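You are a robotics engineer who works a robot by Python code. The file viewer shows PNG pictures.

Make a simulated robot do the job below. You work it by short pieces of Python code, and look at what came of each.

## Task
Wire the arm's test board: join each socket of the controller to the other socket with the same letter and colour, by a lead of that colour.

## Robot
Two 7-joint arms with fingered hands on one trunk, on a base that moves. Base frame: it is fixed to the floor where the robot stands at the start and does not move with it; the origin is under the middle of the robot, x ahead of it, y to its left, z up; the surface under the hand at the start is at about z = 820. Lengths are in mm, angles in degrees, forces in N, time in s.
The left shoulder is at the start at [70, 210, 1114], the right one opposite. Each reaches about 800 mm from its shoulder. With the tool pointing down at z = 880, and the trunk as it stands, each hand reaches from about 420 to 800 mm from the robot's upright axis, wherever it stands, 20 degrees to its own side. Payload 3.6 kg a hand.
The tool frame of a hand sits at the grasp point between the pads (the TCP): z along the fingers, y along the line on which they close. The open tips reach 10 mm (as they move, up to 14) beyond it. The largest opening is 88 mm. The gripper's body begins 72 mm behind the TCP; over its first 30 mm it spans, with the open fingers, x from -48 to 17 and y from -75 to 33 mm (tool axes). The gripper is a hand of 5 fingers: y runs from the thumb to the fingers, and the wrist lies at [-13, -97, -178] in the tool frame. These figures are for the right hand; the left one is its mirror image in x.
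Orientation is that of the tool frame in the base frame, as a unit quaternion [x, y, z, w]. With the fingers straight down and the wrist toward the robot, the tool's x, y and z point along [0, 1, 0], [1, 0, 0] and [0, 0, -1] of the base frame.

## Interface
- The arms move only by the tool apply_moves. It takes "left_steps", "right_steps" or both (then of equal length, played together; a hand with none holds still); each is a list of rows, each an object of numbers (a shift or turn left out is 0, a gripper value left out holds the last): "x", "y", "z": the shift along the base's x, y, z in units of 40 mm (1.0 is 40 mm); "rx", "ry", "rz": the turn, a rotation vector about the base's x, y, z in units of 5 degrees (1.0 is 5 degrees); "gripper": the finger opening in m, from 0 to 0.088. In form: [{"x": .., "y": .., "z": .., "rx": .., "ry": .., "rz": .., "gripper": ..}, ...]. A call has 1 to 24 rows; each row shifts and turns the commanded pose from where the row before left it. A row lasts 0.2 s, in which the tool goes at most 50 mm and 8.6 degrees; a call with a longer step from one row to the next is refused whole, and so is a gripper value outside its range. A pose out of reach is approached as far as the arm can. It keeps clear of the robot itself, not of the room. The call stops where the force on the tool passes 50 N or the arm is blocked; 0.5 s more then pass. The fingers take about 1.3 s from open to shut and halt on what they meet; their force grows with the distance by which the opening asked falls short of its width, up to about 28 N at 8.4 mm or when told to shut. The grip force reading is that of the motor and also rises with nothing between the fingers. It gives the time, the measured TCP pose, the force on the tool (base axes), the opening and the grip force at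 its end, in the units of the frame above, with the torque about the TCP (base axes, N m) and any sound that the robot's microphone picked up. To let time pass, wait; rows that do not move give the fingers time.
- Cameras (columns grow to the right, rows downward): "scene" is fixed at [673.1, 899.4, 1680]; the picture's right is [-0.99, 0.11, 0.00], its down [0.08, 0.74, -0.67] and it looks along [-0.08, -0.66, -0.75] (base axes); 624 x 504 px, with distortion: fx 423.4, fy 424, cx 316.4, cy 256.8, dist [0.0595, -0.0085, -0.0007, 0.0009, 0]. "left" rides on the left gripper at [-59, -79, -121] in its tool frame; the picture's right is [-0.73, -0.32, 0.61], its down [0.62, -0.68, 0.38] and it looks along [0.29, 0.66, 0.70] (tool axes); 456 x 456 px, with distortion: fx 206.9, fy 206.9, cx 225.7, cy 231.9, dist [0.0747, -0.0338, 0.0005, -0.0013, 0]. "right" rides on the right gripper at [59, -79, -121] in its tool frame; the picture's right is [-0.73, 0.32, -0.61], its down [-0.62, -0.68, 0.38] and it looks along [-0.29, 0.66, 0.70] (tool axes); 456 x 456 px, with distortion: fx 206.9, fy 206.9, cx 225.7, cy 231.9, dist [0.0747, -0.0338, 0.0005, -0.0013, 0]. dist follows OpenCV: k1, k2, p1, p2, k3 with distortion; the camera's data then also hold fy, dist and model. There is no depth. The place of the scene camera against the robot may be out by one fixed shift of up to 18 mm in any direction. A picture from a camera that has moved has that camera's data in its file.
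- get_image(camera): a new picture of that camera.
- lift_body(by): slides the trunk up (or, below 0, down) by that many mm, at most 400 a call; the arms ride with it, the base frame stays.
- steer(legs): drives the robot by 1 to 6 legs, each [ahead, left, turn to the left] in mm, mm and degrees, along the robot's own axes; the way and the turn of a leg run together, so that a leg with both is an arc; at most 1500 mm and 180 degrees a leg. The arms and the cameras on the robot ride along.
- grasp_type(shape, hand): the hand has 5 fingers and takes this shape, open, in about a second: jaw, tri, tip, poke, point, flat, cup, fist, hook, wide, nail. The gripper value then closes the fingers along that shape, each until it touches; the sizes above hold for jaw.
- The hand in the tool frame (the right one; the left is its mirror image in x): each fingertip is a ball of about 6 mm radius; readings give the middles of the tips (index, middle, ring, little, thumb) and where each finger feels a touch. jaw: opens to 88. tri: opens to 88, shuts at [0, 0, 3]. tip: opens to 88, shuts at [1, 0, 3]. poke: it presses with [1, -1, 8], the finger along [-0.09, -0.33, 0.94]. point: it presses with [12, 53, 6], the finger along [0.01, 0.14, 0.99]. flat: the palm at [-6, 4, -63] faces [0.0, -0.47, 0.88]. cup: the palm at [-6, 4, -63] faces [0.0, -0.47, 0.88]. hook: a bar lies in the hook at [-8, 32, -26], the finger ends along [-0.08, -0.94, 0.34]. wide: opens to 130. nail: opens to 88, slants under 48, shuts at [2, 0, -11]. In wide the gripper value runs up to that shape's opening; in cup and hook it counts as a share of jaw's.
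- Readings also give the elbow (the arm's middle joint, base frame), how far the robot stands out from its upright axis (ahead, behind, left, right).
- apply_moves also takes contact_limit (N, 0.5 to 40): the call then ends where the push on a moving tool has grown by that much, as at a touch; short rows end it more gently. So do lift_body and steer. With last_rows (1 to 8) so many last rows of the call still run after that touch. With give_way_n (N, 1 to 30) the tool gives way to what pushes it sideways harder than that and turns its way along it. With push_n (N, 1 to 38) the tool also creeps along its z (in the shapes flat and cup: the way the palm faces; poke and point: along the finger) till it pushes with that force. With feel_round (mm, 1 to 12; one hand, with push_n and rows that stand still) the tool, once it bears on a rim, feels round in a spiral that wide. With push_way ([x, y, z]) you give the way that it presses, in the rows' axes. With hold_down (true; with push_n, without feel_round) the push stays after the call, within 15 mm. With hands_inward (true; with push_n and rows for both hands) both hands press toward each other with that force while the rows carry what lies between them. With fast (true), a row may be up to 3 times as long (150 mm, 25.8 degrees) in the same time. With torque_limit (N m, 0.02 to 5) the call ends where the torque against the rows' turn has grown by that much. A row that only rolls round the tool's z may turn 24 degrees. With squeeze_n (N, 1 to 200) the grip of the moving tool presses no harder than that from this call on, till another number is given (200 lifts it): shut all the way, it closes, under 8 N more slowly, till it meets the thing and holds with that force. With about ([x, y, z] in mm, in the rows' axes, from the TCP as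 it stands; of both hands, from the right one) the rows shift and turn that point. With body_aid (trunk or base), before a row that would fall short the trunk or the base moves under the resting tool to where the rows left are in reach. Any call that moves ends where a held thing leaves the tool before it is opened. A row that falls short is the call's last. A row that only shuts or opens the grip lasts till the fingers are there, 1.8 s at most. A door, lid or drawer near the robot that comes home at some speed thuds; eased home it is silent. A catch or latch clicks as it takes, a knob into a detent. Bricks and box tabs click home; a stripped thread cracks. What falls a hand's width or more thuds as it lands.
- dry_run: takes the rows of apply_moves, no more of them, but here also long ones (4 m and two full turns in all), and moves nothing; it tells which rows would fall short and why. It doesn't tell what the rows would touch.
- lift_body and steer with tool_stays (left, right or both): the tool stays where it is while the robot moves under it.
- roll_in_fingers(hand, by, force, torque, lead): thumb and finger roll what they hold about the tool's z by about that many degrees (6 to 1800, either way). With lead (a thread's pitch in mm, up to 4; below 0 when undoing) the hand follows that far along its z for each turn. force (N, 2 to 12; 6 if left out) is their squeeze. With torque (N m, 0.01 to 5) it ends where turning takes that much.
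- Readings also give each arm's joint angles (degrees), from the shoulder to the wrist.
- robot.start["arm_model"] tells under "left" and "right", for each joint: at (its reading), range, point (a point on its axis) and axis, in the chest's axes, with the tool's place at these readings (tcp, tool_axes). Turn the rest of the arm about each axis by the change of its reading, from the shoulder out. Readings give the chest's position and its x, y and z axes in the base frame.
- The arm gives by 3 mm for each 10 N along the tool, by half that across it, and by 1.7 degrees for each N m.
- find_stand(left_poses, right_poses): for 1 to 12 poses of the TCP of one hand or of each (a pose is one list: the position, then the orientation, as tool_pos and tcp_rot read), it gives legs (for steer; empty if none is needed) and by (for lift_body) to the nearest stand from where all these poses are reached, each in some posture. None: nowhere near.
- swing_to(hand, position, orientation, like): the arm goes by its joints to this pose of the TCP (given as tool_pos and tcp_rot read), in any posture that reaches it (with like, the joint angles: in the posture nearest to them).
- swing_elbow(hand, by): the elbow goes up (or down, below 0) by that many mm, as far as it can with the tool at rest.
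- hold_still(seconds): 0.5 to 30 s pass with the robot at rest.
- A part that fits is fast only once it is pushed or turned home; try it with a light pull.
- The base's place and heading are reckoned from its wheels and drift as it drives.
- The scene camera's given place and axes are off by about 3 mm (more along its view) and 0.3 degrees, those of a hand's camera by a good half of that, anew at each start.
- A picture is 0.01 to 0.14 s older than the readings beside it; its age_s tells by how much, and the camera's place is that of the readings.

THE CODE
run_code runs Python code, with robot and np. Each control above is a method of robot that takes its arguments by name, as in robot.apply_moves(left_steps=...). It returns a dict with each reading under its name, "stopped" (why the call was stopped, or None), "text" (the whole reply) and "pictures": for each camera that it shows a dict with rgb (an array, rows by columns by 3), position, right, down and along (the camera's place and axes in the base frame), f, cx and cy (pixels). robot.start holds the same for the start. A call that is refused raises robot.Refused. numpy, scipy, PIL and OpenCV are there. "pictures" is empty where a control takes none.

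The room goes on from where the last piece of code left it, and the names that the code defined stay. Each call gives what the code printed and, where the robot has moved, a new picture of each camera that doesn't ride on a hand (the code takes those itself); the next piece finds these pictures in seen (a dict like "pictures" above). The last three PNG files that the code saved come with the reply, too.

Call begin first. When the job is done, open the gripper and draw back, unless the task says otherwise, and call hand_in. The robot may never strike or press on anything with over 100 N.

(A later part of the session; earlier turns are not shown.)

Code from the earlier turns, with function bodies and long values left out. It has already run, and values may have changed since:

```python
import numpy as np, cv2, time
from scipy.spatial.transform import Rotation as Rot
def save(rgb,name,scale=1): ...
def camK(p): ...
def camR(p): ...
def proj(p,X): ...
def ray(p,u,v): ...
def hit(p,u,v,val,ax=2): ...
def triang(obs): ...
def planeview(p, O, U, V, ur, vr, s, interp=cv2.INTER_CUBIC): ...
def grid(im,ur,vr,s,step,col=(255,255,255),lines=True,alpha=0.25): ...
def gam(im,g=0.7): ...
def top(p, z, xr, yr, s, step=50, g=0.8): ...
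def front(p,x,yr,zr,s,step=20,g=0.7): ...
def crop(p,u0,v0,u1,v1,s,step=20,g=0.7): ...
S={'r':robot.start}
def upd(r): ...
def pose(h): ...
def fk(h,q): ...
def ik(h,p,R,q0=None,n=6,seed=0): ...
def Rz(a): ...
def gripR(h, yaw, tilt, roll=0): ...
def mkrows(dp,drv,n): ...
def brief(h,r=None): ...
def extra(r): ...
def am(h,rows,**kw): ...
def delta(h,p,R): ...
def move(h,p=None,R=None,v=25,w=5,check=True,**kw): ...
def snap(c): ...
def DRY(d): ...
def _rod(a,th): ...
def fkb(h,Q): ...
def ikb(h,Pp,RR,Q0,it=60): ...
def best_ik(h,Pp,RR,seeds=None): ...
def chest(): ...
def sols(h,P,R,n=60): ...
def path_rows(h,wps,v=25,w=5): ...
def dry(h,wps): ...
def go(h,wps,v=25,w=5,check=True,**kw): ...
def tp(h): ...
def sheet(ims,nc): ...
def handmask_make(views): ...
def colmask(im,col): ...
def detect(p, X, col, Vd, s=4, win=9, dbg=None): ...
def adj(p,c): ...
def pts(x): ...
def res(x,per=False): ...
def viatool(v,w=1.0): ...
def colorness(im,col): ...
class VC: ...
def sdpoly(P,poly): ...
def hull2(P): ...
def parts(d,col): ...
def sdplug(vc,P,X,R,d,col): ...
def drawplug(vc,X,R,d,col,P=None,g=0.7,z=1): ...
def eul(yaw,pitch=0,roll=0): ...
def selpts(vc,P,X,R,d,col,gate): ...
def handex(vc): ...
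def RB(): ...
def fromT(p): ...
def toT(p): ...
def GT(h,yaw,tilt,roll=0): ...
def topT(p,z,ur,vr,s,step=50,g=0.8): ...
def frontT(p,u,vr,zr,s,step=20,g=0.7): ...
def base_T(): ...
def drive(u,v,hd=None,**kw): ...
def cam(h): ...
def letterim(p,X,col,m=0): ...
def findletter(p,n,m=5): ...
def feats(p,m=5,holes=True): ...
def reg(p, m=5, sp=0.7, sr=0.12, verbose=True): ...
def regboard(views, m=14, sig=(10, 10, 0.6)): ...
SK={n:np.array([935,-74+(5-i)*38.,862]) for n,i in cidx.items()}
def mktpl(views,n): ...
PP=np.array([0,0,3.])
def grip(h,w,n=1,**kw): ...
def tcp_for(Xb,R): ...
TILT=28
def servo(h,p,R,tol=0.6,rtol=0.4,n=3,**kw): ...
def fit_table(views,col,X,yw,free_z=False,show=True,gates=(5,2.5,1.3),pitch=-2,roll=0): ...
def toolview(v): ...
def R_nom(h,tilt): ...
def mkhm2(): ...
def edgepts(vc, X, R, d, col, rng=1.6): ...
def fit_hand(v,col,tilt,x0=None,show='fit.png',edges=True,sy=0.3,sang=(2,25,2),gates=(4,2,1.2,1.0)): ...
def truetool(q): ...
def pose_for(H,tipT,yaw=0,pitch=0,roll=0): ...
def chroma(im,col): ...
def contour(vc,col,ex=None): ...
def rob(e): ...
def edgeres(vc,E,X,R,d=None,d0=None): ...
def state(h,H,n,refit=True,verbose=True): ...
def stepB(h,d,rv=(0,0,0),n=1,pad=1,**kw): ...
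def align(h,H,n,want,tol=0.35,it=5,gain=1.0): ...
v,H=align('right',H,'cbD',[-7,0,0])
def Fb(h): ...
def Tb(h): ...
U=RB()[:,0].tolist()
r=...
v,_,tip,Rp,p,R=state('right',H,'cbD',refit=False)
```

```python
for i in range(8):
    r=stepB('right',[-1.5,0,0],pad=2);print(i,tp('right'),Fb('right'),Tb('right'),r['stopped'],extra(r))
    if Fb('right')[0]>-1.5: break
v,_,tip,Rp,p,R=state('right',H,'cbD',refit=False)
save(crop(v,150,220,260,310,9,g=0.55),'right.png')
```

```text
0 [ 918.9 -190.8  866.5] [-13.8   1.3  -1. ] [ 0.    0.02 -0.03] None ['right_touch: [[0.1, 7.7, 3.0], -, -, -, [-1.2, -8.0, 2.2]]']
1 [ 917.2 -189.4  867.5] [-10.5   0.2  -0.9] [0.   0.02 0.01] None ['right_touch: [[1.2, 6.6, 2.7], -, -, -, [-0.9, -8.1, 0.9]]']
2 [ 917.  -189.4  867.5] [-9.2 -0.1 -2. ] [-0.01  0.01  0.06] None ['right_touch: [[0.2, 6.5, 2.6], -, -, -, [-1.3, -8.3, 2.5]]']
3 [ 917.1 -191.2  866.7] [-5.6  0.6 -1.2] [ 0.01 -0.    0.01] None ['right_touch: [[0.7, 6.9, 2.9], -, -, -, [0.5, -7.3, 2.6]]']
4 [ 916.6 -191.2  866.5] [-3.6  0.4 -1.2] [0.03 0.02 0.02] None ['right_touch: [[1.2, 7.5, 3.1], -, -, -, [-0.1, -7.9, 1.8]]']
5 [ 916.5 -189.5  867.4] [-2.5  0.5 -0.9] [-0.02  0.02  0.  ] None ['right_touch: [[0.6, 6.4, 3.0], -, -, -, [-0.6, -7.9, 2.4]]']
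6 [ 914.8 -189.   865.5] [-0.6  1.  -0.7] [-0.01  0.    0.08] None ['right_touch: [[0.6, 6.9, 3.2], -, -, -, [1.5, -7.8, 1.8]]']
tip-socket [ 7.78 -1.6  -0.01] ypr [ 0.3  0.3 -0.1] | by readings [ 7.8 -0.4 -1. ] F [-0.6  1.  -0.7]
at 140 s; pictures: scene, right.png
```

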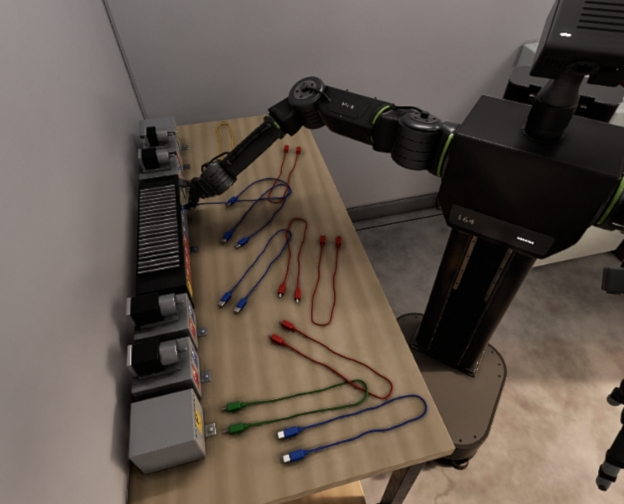

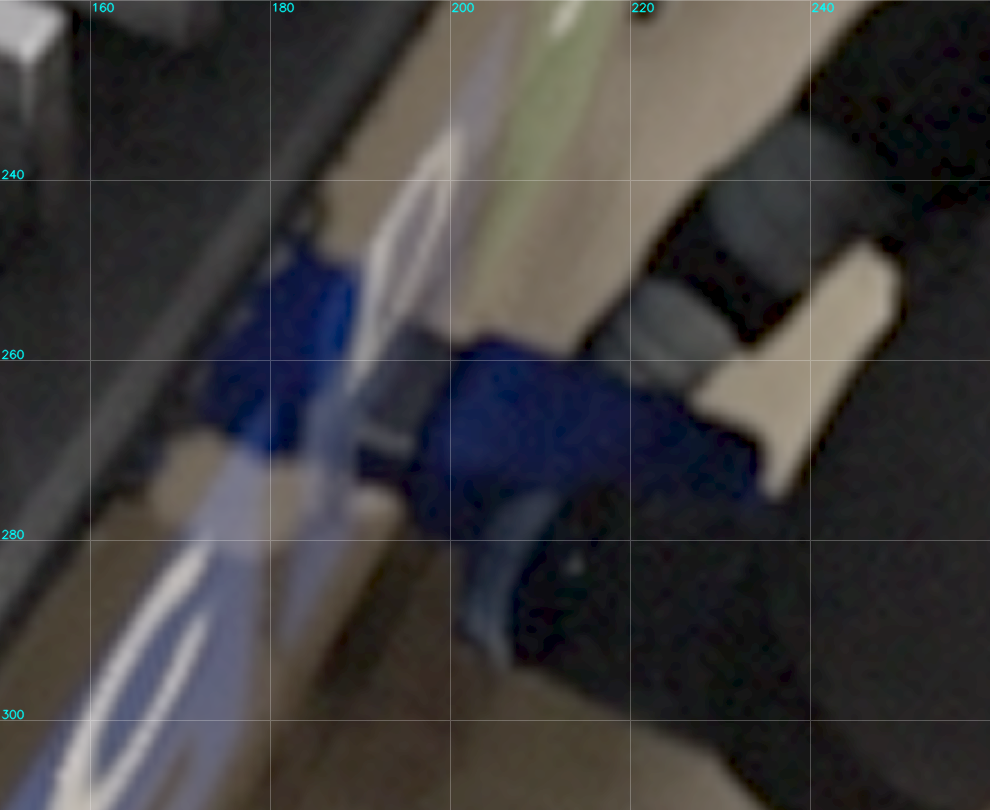

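```python
for i in range(5):
    r=stepB('right',[-1.0,0,0],pad=3);print(i,tp('right'),Fb('right'),Tb('right'),r['stopped'],extra(r))
    if Fb('right')[0]>5: break
v,_,tip,Rp,p,R=state('right',H,'cbD',refit=False)
save(crop(v,150,220,260,310,9,g=0.55),'right.png')
```

```text
0 [ 914.3 -188.9  865. ] [ 3.4  1.9 -0. ] [-0.02  0.    0.04] None ['right_touch: [[0.7, 6.7, 3.4], -, -, -, [0.3, -8.5, 1.8]]']
1 [ 914.3 -189.6  864.4] [ 5.2  1.4 -0.1] [ 0.01 -0.04  0.03] None ['right_touch: [[1.1, 6.5, 2.2], -, -, -, [0.8, -7.6, 2.2]]']
tip-socket [ 7.21 -1.39 -0.98] ypr [ 0.2  0.1 -0.1] | by readings [ 7.3 -1.1 -2. ] F [ 5.2  1.4 -0.1]
at 144 s; pictures: scene, right.png
```

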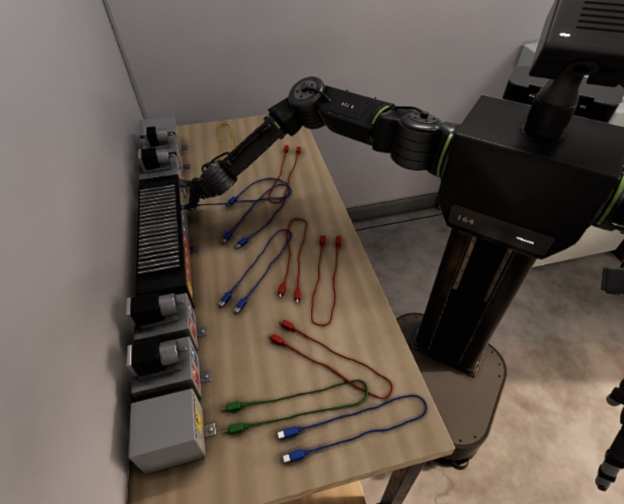

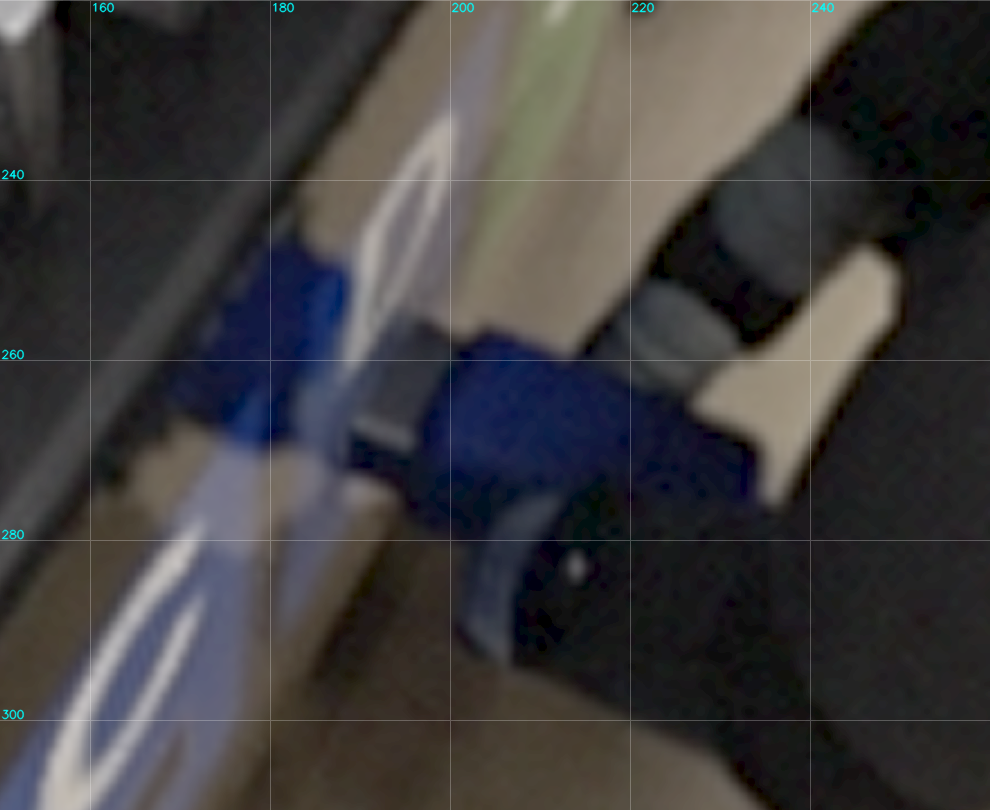

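```python
r=grip('right',0,1,squeeze_n=200)
ims=[]
for i in range(14):
    r=stepB('right',[1.5,0,0],pad=2);print(i,tp('right'),Fb('right'),Tb('right'),r['right_finger_force'],r['stopped'],extra(r))
    if Fb('right')[0]<-12: ims.append(crop(cam('right'),170,235,250,300,6,g=0.55))
    if Fb('right')[0]<-23 or r['stopped']: break
save(sheet(ims,3),'right.png')
```

```text
0 [ 914.6 -190.4  865.9] [ 2.2  1.  -0. ] [-0.01 -0.01  0.01] 27.4 None ['right_touch: [[0.6, 7.0, 2.8], -, -, -, [-1.3, -7.1, 1.5]]']
1 [ 915.8 -191.6  866.6] [-1.   0.1 -0.7] [ 0.01 -0.   -0.05] 28.2 None ['right_touch: [[0.7, 7.8, 3.0], -, -, -, [-1.9, -7.4, 2.0]]']
2 [ 916.3 -191.3  866.6] [-3.1 -1.3 -0.5] [-0.02  0.    0.01] 27.7 None ['right_touch: [[0.3, 6.9, 2.6], -, -, -, [-1.6, -7.1, 2.2]]']
3 [ 917.  -190.5  867.7] [-7.3  0.1 -2.6] [ 0.03  0.03 -0.02] 28.3 None ['right_touch: [[0.6, 8.8, 3.1], -, -, -, [-2.2, -6.9, 1.9]]']
4 [ 917.4 -190.6  867.7] [-9.   0.2 -1.9] [-0.02  0.04 -0.07] 27.8 None ['right_touch: [[-0.4, 7.8, 2.1], -, -, -, [-2.5, -7.2, 2.3]]']
5 [ 918.1 -191.   868.8] [-13.5   1.5  -2.9] [ 0.02  0.06 -0.05] 27.8 None ['right_touch: [[0.0, 7.6, 3.1], -, -, -, [-2.1, -6.7, 2.0]]']
6 [ 918.1 -191.1  868.7] [-14.8   2.   -2. ] [ 0.01  0.03 -0.03] 28.1 None ['right_touch: [[-0.2, 7.3, 2.0], -, -, -, [-3.0, -6.8, 1.5]]']
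7 [ 918.3 -190.4  869.5] [-16.9   1.3  -3.1] [ 0.08  0.05 -0.14] 27.9 None ['right_touch: [[-0.3, 8.4, 3.2], -, -, -, [-4.4, -7.2, 0.9]]']
8 [ 918.7 -190.6  869.5] [-16.5   2.1  -1.8] [ 0.06  0.05 -0.14] 27.8 None ['right_touch: [[0.2, 7.7, 2.9], -, -, -, [-3.6, -7.3, 0.9]]']
9 [ 920.1 -190.3  868.2] [-17.9   1.7  -0.9] [ 0.07  0.06 -0.17] 28.3 None ['right_touch: [[-0.3, 7.6, 2.5], -, -, -, [-4.9, -6.9, 0.6]]']
10 [ 922.  -190.2  869. ] [-18.4   2.    0.3] [ 0.04  0.09 -0.21] 27.6 None ['right_touch: [[0.0, 7.3, 3.3], -, -, -, [-5.7, -6.5, 0.6]]']
11 [ 923.1 -188.9  868. ] [-19.6   2.3  -0.5] [ 0.1   0.07 -0.17] 28.0 None ['right_touch: [[-0.6, 7.0, 3.6], -, -, -, [-8.3, -6.2, 1.1]]']
12 [ 923.7 -189.1  868.9] [-21.3   2.7  -0.5] [ 0.14  0.1  -0.24] 27.6 None ['right_touch: [[0.7, 6.7, 3.3], -, -, -, [-8.6, -7.8, 1.5]]']
13 [ 925.6 -189.6  870.5] [-21.7   2.8  -0.8] [ 0.1   0.06 -0.24] 27.6 None ['right_touch: [[0.0, 7.2, 2.5], -, -, -, [-8.6, -6.8, -0.5]]']
at 160 s; pictures: scene, right.png
```

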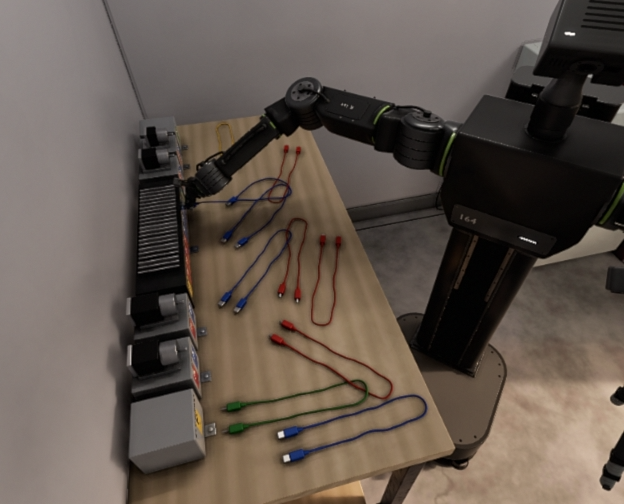

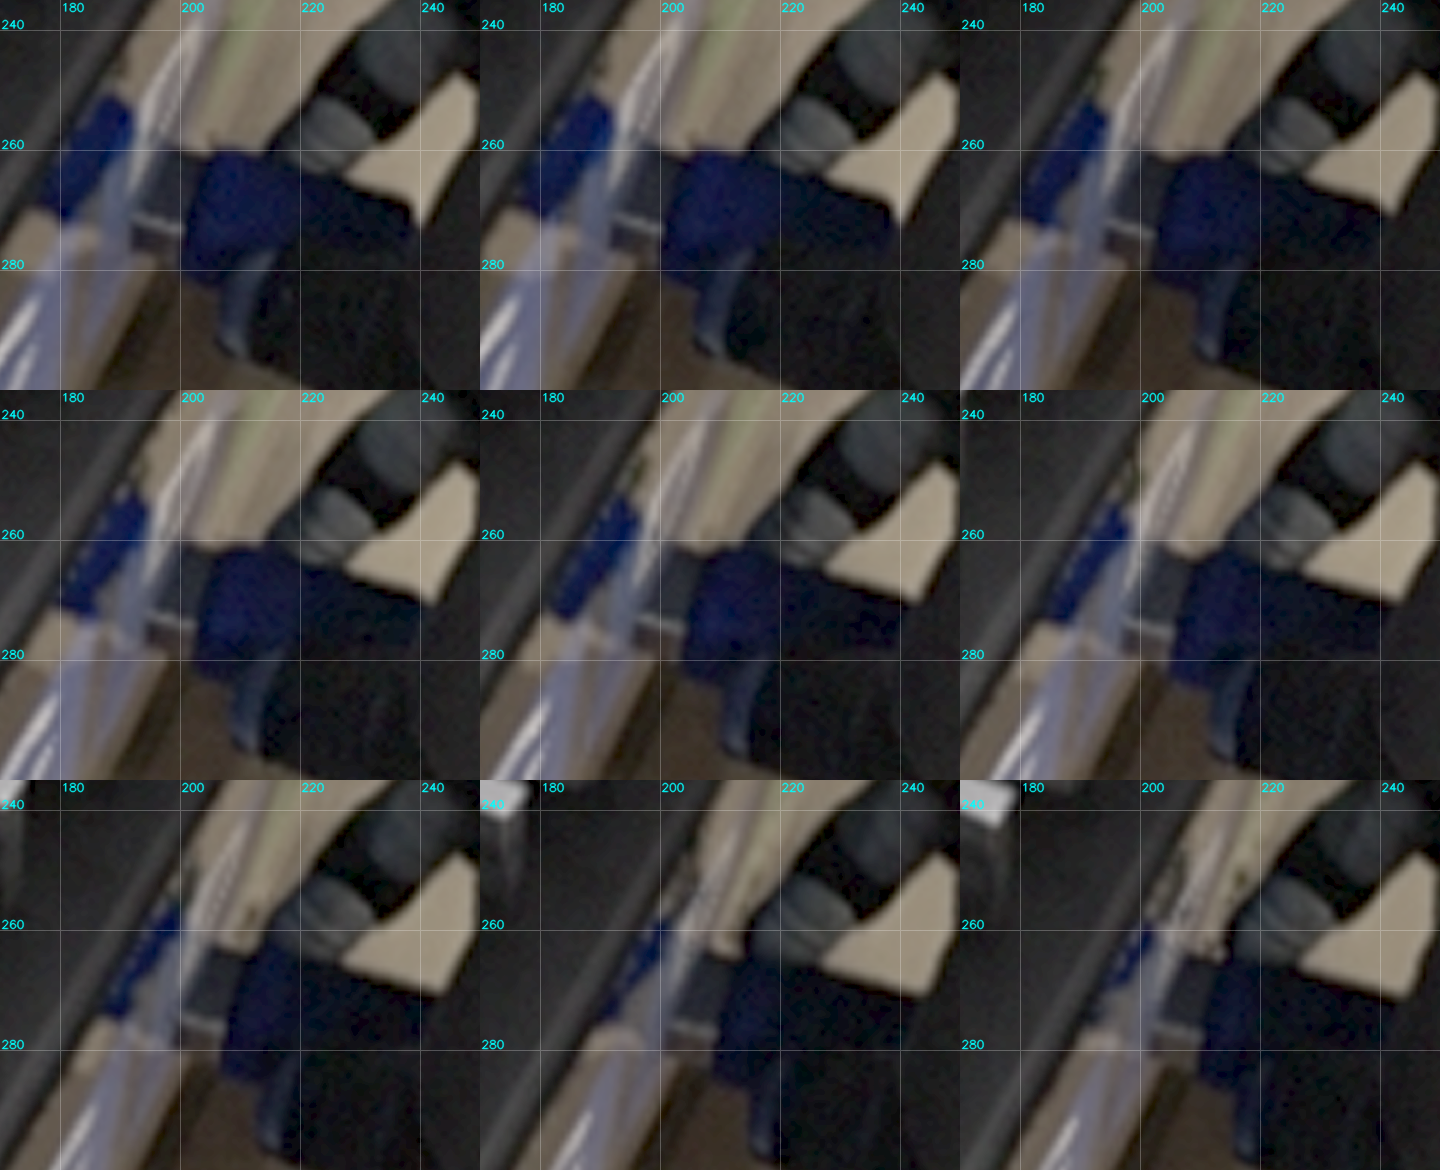

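```python
def unload(h,lim=1.5,verbose=False):
    for i in range(10):
        F=Fb(h)
        if abs(F[0])<lim: break
        r=stepB(h,[np.clip(F[0]*0.35,-4,4),0,0],pad=2)
        if verbose: print(tp(h),Fb(h),extra(r))
unload('right',verbose=True)
r=grip('right',26,2);print(brief('right'),extra(r))
v=cam('right');a=crop(v,150,220,260,310,6,g=0.55)
stepB('right',[-25,0,0],n=3)
v=reg(cam('right'));b=crop(v,120,210,230,300,6,g=0.55)
x=fit_table([v],'b',SK['cbD']-[5,0,0],0,free_z=False,pitch=0)
save(np.hstack([a,b]),'right.png')
```

```text
[ 924.  -190.6  870. ] [-16.2   1.4   1. ] ['right_touch: [[-0.1, 7.3, 3.1], -, -, -, [-9.0, -7.4, 0.8]]']
[ 923.  -189.7  868.6] [-10.2   1.5   1.4] ['right_touch: [[0.6, 7.5, 3.7], -, -, -, [-7.8, -6.5, 0.9]]']
[ 922.  -190.2  868.9] [-3.6 -0.8  2.9] ['right_touch: [[1.2, 8.7, 2.7], -, -, -, [-6.6, -7.3, 1.1]]']
[ 921.9 -189.9  866.7] [-1.6 -1.2  1.9] ['right_touch: [[1.3, 7.9, 3.0], -, -, -, [-7.4, -6.6, 1.3]]']
[ 921.6 -189.9  866.7] [ 1.1 -1.8  1.2] ['right_touch: [[1.5, 8.5, 2.8], -, -, -, [-6.7, -7.2, 1.0]]']
right pos [938.4, -60.8, 867.2] F [0.69, -0.56, 0.38] w 24.9 gf 0.0 q [100, 107, -125, 81, 40, -63, 142] []
reg n=7 rms 0.10 dpos [-0.06 -0.21  0.52] drot [-0.13 -0.05 -0.21]
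plug [ 935.3 -188.7  862.     2.4    0.     0. ] n [147] res 0.32
at 170 s; pictures: scene, right.png
```

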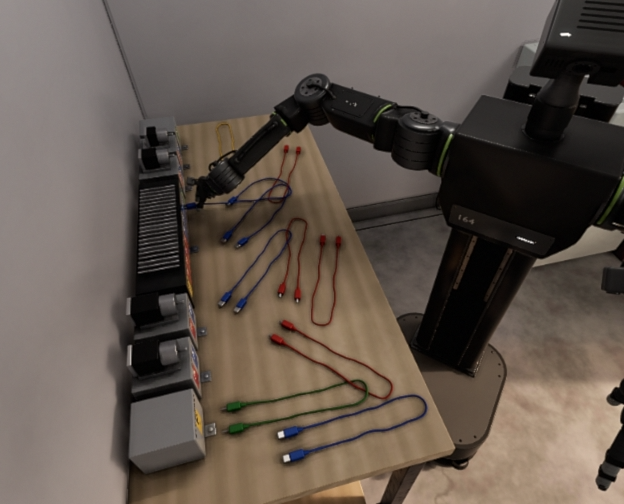

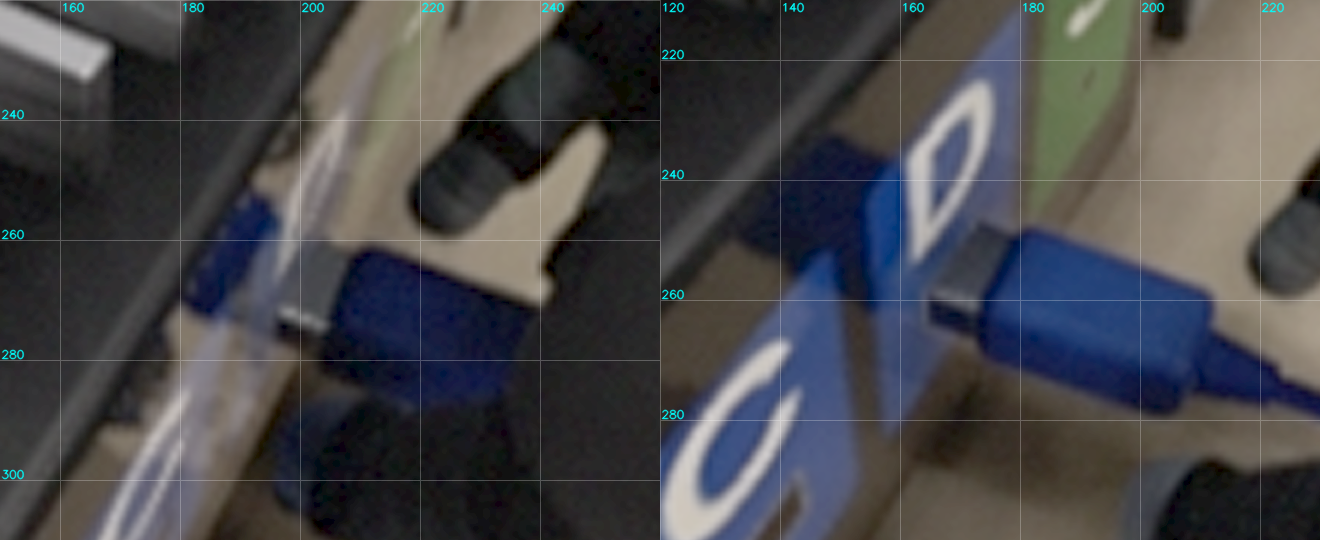

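```python
R=GT('right',0,TILT)
p,Rt=truetool(v); cur=toT(p+Rt@PP); print(cur)
want=np.array([914,-188,862.5])
stepB('right',want-cur,n=4,pad=2)
v=cam('right');a=crop(v,150,220,260,310,6,g=0.55)
r=grip('right',0,2,squeeze_n=200);print(brief('right'),extra(r),Fb('right'))
ims=[a,crop(cam('right'),150,220,260,310,6,g=0.55)]
for i in range(16):
    r=stepB('right',[-1.0,0,0],pad=2);print(i,tp('right'),Fb('right'),Tb('right'),r['stopped'],extra(r))
    if i%4==3: ims.append(crop(cam('right'),150,220,260,310,6,g=0.55))
    if Fb('right')[0]>18 or r['stopped']: break
save(sheet(ims,3),'right.png',0.8)
```

```text
[ 896.62 -190.23  864.33]
right pos [931.0, -61.0, 865.3] F [0.1, -0.27, 0.18] w 6.7 gf 28.1 q [99, 108, -125, 83, 39, -64, 143] ['right_touch: [[-0.5, 9.3, 3.1], -, -, -, [0.1, -5.9, 2.3]]'] [ 0.1 -0.3  0.2]
0 [ 912.9 -188.3  865.3] [1.7 0.6 0.1] [-0.02 -0.03 -0.01] None ['right_touch: [[-0.5, 8.5, 2.4], -, -, -, [1.2, -6.3, 2.0]]']
1 [ 912.1 -187.6  864.9] [ 3.2 -0.7  0.1] [-0.03  0.01 -0.04] None ['right_touch: [[0.0, 9.3, 3.1], -, -, -, [1.4, -6.4, 1.4]]']
2 [ 911.6 -187.2  865.2] [ 4.1 -0.4  0.2] [-0.02  0.02 -0.02] None ['right_touch: [[0.7, 9.0, 3.0], -, -, -, [2.0, -5.6, 2.8]]']
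3 [ 910.4 -187.6  865.5] [ 5.2 -0.4  0.2] [-0.05  0.05 -0.01] None ['right_touch: [[0.1, 9.2, 2.9], -, -, -, [1.5, -4.8, 2.1]]']
4 [ 909.4 -186.5  864.6] [ 6.1 -0.  -0.3] [-0.03 -0.03 -0.02] None ['right_touch: [[0.4, 9.4, 3.5], -, -, -, [1.5, -5.7, 2.1]]']
5 [ 905.9 -187.5  865.5] [-0.2  0.2  0. ] [ 0.04 -0.01 -0.01] None ['right_touch: [[-0.1, 9.4, 2.3], -, -, -, [-0.4, -5.7, 2.2]]']
6 [ 906.  -187.9  866.1] [-0.3  0.  -0.5] [ 0.01 -0.    0.02] None ['right_touch: [[0.4, 8.7, 2.7], -, -, -, [0.0, -6.3, 2.1]]']
7 [ 905.9 -188.   866.1] [-0.  -0.3  0. ] [ 0.05  0.02 -0.03] None ['right_touch: [[-0.3, 7.7, 3.2], -, -, -, [-6.0, -5.1, 1.0]]']
8 [ 901.7 -187.7  863.6] [-2.9  1.4  0.1] [0.01 0.05 0.04] None ['right_touch: [[1.6, 7.8, 3.7], -, -, -, [5.9, -5.9, 1.9]]']
9 [ 901.9 -187.6  863.4] [-1.4 -0.4  0.2] [ 0.03 -0.01  0.01] None ['right_touch: [[1.0, 8.7, 3.6], -, -, -, [4.6, -5.7, 2.0]]']
10 [ 901.5 -186.2  865.3] [ 0.1 -0.  -0.2] [-0.   -0.02 -0.02] None ['right_touch: [[-0.1, 8.3, 3.3], -, -, -, [-6.7, -4.0, 0.9]]']
11 [ 901.8 -186.2  865.2] [ 0.6 -0.4  0.1] [ 0.02 -0.01  0.  ] stopped in row 2 (right hand): the held thing left the tool; the commanded pose is now the measured one ['stopped in row 2 (right hand): the held thing left the tool; the commanded pose is now the measured one']
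at 187 s; pictures: scene, right.png
```

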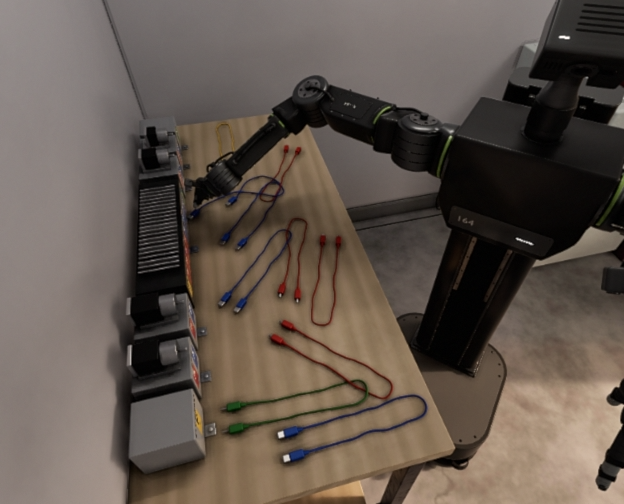

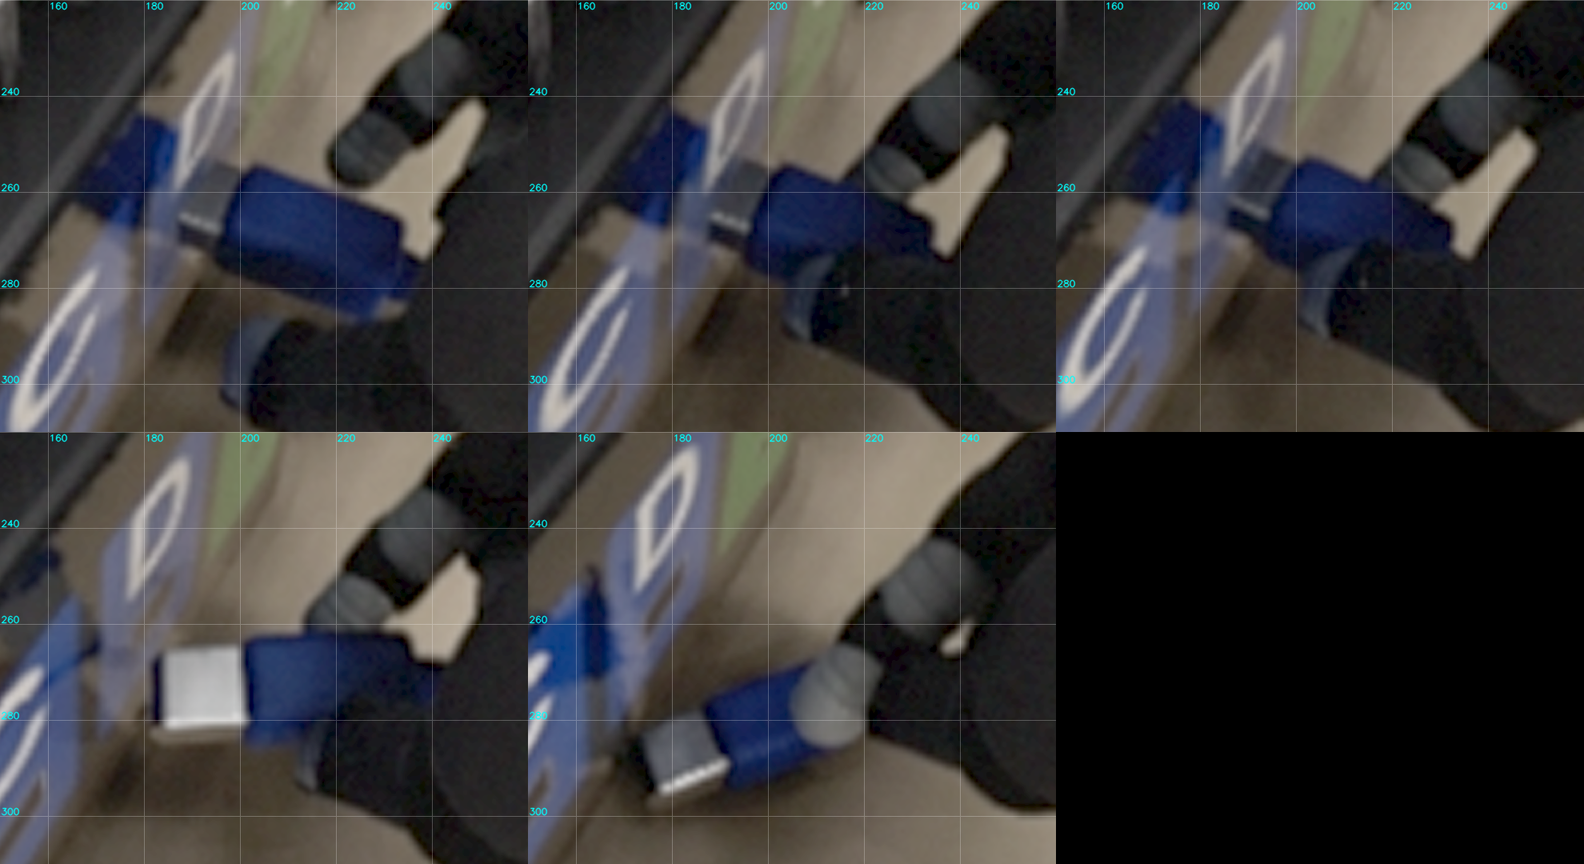

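```python
r=grip('right',30,2)
go('right',[(fromT([870,-190,895]),GT('right',5,TILT)),(fromT([860,-215,890]),GT('right',25,TILT))],v=12)
v=reg(cam('right'));save(gam(v['rgb'],0.7),'right.png',2)
save(topT(v,827.5,(800,940),(-260,-90),5,20),'a.png')
```

```text
reg n=12 rms 0.11 dpos [ 0.11 -0.62  0.04] drot [ 0.03  0.   -0.1 ]
at 194 s; pictures: scene, right.png, a.png
```

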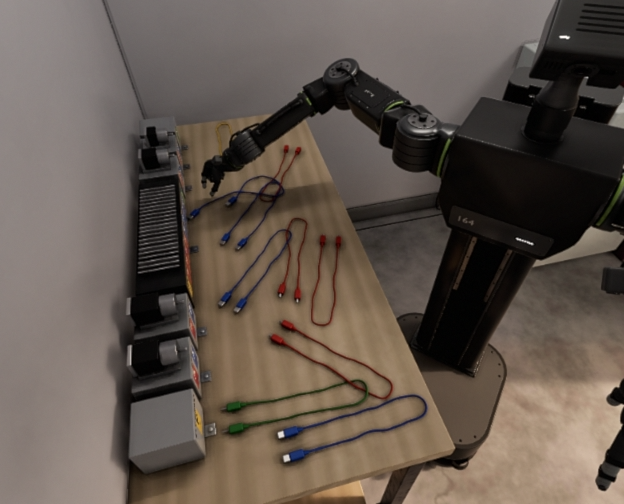

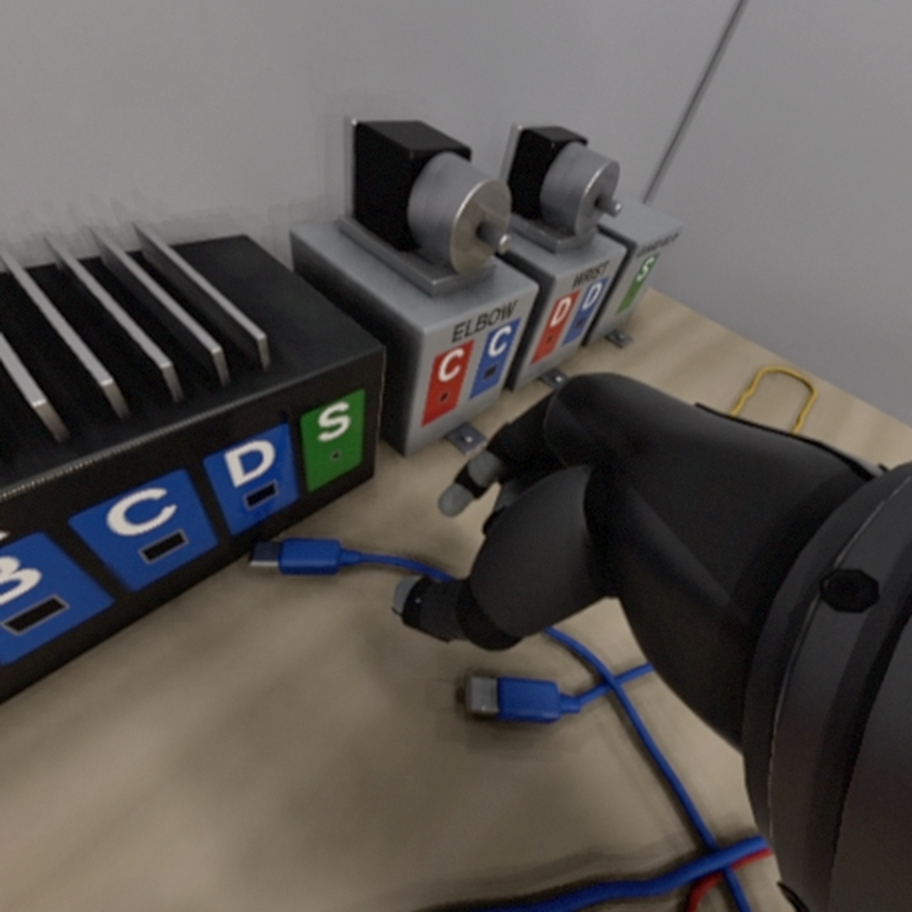

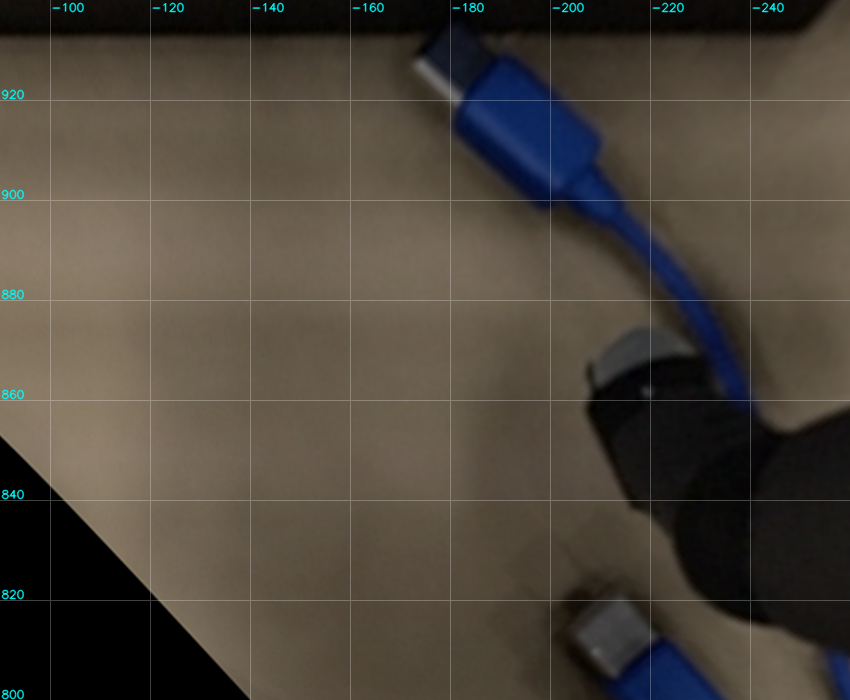

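```python
x=fit_table([v],'b',[922.5,-185,827.5],47,pitch=0)
C=x[:3]-Rz(x[3])@np.array([18,0,0]);print(C)
R=GT('right',10,TILT)
grip('right',3,squeeze_n=12)
go('right',[(tcp_for(fromT(C+[0,0,30]),R),R)],v=12)
servo('right',tcp_for(fromT(C+[0,0,20]),R),R,tol=1.2,n=2)
r=stepB('right',[0,0,-12],n=8,contact_limit=2);print(tp('right'),Fb('right'),extra(r))
r=am('right',mkrows(RB()@np.array([-55,8,0]),[0,0,0],12),push_n=2.0,push_way=[0,0,-1]);print(tp('right'),Fb('right'),extra(r))
stepB('right',[0,0,30],n=3);grip('right',30)
go('right',[(fromT([835,-205,880]),GT('right',25,TILT))],v=12)
v=reg(cam('right'));save(gam(v['rgb'],0.7),'right.png',2)
save(topT(v,827.5,(780,940),(-260,-90),5,20),'a.png')
```

```text
plug [ 922.1 -185.   827.5   48.1    0.     0. ] n [204] res 0.15
[ 910.04 -198.44  827.5 ]
[ 908.9 -197.7  843.2] [ 0.  -1.1  1.5] ['right_touch: [[-4.4, 8.4, 9.4], -, -, -, -]', "stopped in row 7 (right hand): the force on the tool changed by as much as was asked; the commanded pose now lies on the row's line, as far along as the tool got"]
[ 853.  -189.7  838.6] [ 0.4 -0.5  0.2] []
reg n=11 rms 0.10 dpos [-0.63  0.78  0.1 ] drot [ 0.06  0.09 -0.04]
at 209 s; pictures: scene, right.png, a.png
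```

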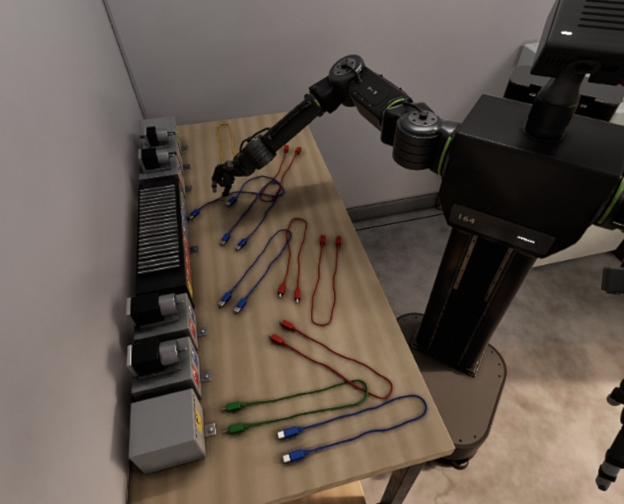

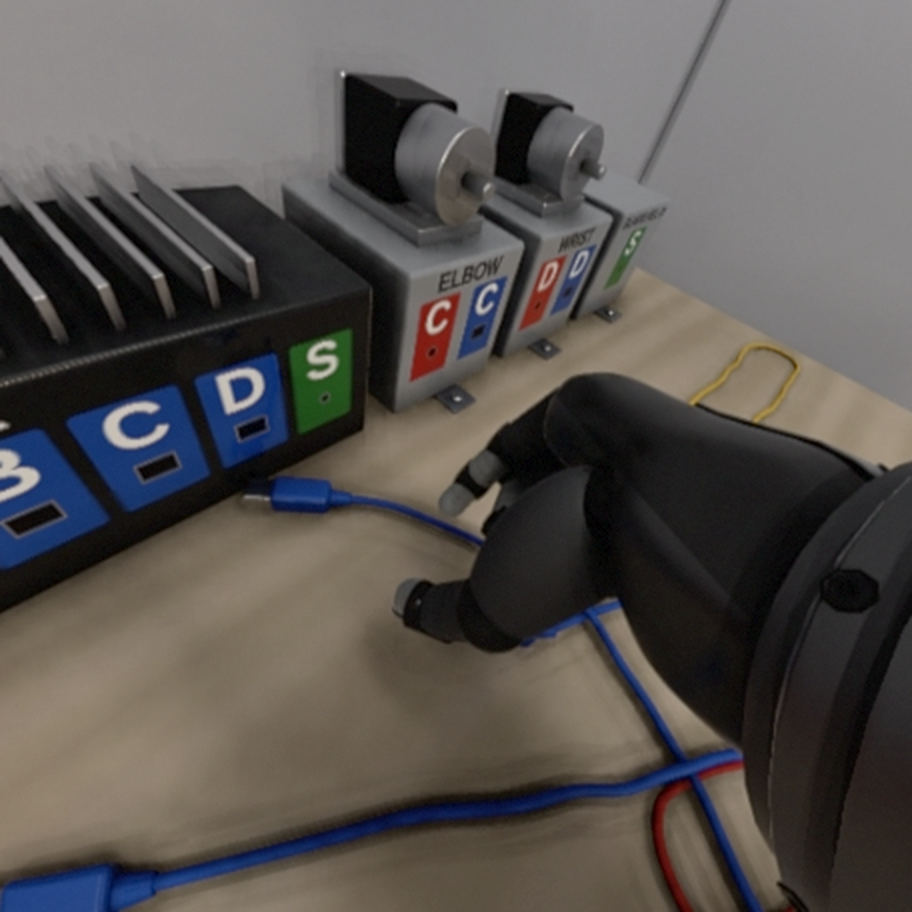

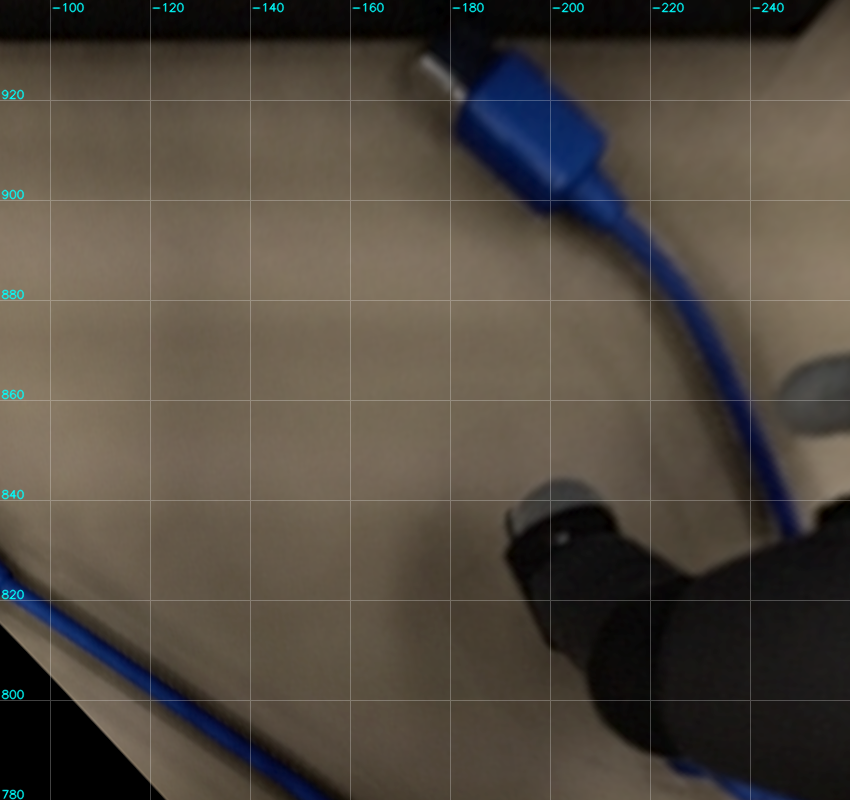

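```python
C=x[:3]-Rz(x[3])@np.array([32,0,0]);print(C)
R=GT('right',32,TILT)
grip('right',22)
go('right',[(tcp_for(fromT(C+[0,0,25]),R),R)],v=12,contact_limit=5)
servo('right',tcp_for(fromT(C+[0,0,14]),R),R,tol=1.2,n=2,contact_limit=5)
r=stepB('right',[0,0,-13],n=6,contact_limit=2.5);print(tp('right'),Fb('right'),extra(r))
r=grip('right',0,2,squeeze_n=7);print(brief('right'),extra(r))
a=crop(cam('right'),130,200,290,330,5)
r=stepB('right',[-55,15,2],[0,0,-25],n=8);print(tp('right'),Fb('right'),extra(r))
b=crop(cam('right'),130,200,290,330,5)
grip('right',28);stepB('right',[0,0,30],n=3)
v=reg(cam('right'));save(np.hstack([a,b]),'right.png')
save(topT(v,827.5,(780,940),(-260,-90),5,20),'a.png')
```

```text
[ 900.69 -208.87  827.5 ]
[ 899.2 -211.4  831.4] [0.2 0.4 0.9] []
right pos [920.3, -85.5, 831.4] F [-0.47, -0.2, 0.28] w 7.8 gf 6.4 q [95, 116, -130, 78, 37, -26, 122] ['right_touch: [[1.7, 2.0, 3.3], -, -, -, [0.3, -5.5, 3.3]]']
[ 842.5 -194.5  831.8] [-0.4 -0.1  0.5] ['right_touch: [[0.1, 3.6, 4.5], -, -, -, [1.0, -5.8, 3.9]]']
reg n=11 rms 0.10 dpos [-0.55 -0.67 -0.08] drot [ 0.12  0.03 -0.16]
at 228 s; pictures: scene, right.png, a.png
```

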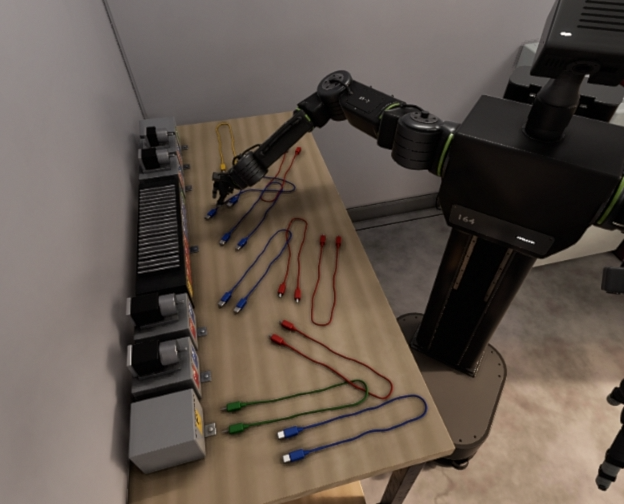

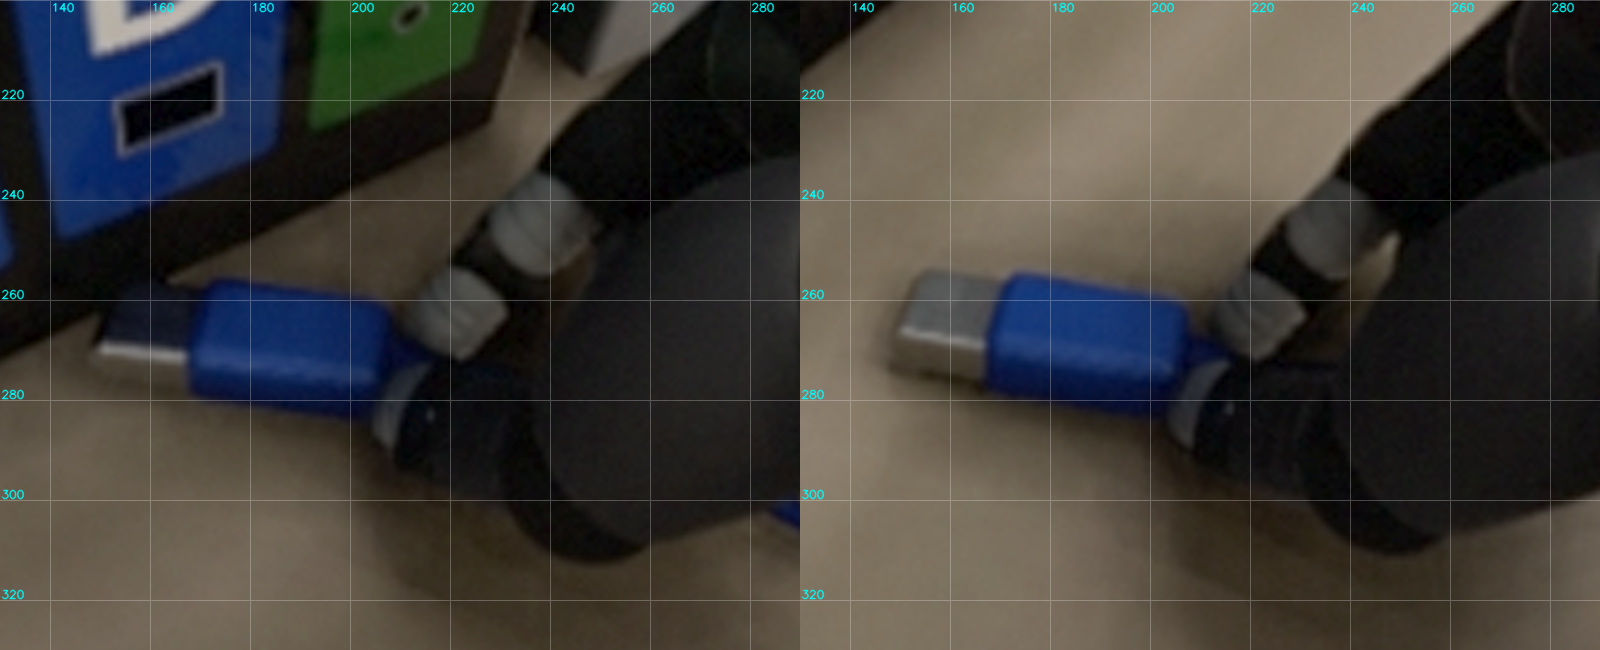

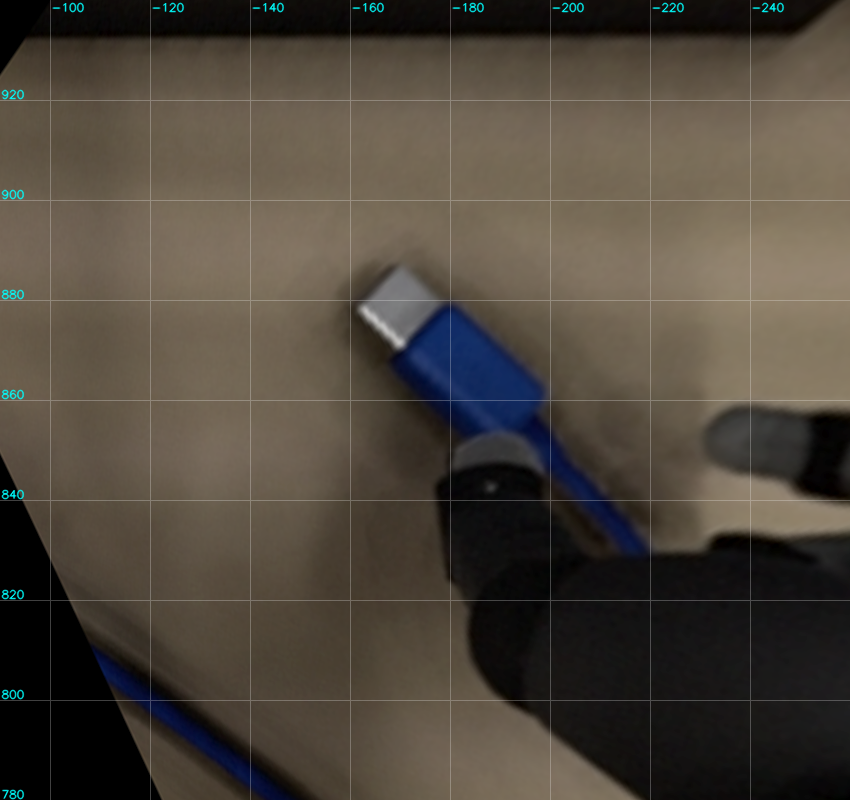

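```python
lib9=r'''
ZP=827.3
def pinchpos(v):
    p,R=truetool(v); return toT(p+R@PP)
def hover(h,col,X,yw,tilt=None,hz=32,back=14.5,via=None,w=30,pitch=0):
    tilt=TILT if tilt is None else tilt
    X=np.array([X[0],X[1],X[2] if len(X)>2 else ZP],float)
    if abs(S['r'][h+'_gripper_width']-w)>4: grip(h,w)
    G=X-Rz(yw)@np.array([back,0,0]); R=GT(h,yw,tilt)
    go(h,(via or [])+[(tcp_for(fromT(G+[0,0,hz]),R),R)],v=20)
    am(h,[{}])
    v=cam(h)
    save(gam(v['rgb'],0.7),'cam.png',2)
    return v,fit_table([v],col,X,yw,pitch=pitch,gates=(8,4,2,1.2))
def descend(h,col,x,v,tilt=None,back=14.5,w=None,sq=15,close=True):
    tilt=TILT if tilt is None else tilt
    if w: grip(h,w)
    for hz in [13]:
        G=x[:3]-Rz(x[3])@np.array([back,0,0]); R=GT(h,x[3],tilt)
        p,R0=truetool(v); dp=tcp_for(fromT(G+[0,0,hz]),R)-p; drv=np.degrees(Rot.from_matrix(R@R0.T).as_rotvec())
        n=int(max(1,np.ceil(np.linalg.norm(dp)/10),np.ceil(np.linalg.norm(drv)/4)))
        r=am(h,mkrows(dp,drv,n)+[{}]); 
        v=cam(h); x=fit_table([v],col,x[:3],x[3],pitch=x[4],roll=x[5],gates=(3,2,1.2))
    G=x[:3]-Rz(x[3])@np.array([back,0,0]); e=G-pinchpos(v); print('offset',e.round(1))
    if np.linalg.norm(e[:2])>0.8: stepB(h,[e[0],e[1],0])
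    r=stepB(h,[0,0,e[2]-3],n=7,pad=0,contact_limit=2.0); print('down',tp(h),Fb(h),[l for l in extra(r) if 'touch' in l],bool(r['stopped']))
    v=cam(h); save(crop(v,*( (140,200,290,330) if h=='right' else (162,200,312,330)),5),'pre.png')
    if tp(h)[2]>834.5: print('too high: not closing'); return None
    if not close: return x
    return closeon(h,col,tilt,sq)
def closeon(h,col,tilt,sq=15):
    r=grip(h,0,2,squeeze_n=sq); print(brief(h),extra(r))
    v=cam(h); H=fit_hand(v,col,tilt,sang=(4,1.5,1.5))
    return H
def lift(h,H,dz=35):
    r=stepB(h,[0,0,dz],n=int(np.ceil(dz/9)),pad=1); print(tp(h),Fb(h),extra(r))
    v=cam(h); return fit_hand(v,H['col'],H['tilt'],x0=H['x'],sang=(4,4,1.5))
'''
open('lib9.py','w').write(lib9);exec(lib9)
v,x=hover('right','b',[874,-173],46)
H=descend('right','b',x,v)
H=lift('right',H)
```

```text
plug [ 874.8 -172.8  827.3   46.4    0.    -0. ] n [34] res 0.11
plug [ 874.5 -173.   827.3   47.9    0.    -0. ] n [45] res 0.10
offset [ -0.7  -0.4 -12.7]
down [ 863.9 -184.8  828.6] [ 0.  -0.5  0.5] ['right_touch: [[0.1, 7.9, 2.9], -, -, -, [1.0, -8.7, 1.0]]'] True
right pos [882.6, -65.8, 830.4] F [-0.01, 0.18, 0.62] w 11.7 gf 6.9 q [91, 122, -127, 86, 38, -16, 109] ['right_touch: [[0.1, 9.2, 2.9], -, -, -, [0.1, -5.9, 2.3]]']
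in hand [-13.   -0.3  -1.2   1.6  -0.3  -0.1] tip(tool) [22.67 -0.98 13.54] n 55 5 res 0.13
[ 863.1 -183.6  863.8] [-0.6 -0.1  0.5] ['right_touch: [[-0.6, 8.3, 3.3], -, -, -, [1.7, -6.5, 2.0]]']
in hand [-12.7  -0.2  -0.8  -1.1   1.2   0.3] tip(tool) [22.01  0.23 14.37] n 55 5 res 0.14
at 241 s; pictures: scene, cam.png, pre.png, fit.png
```

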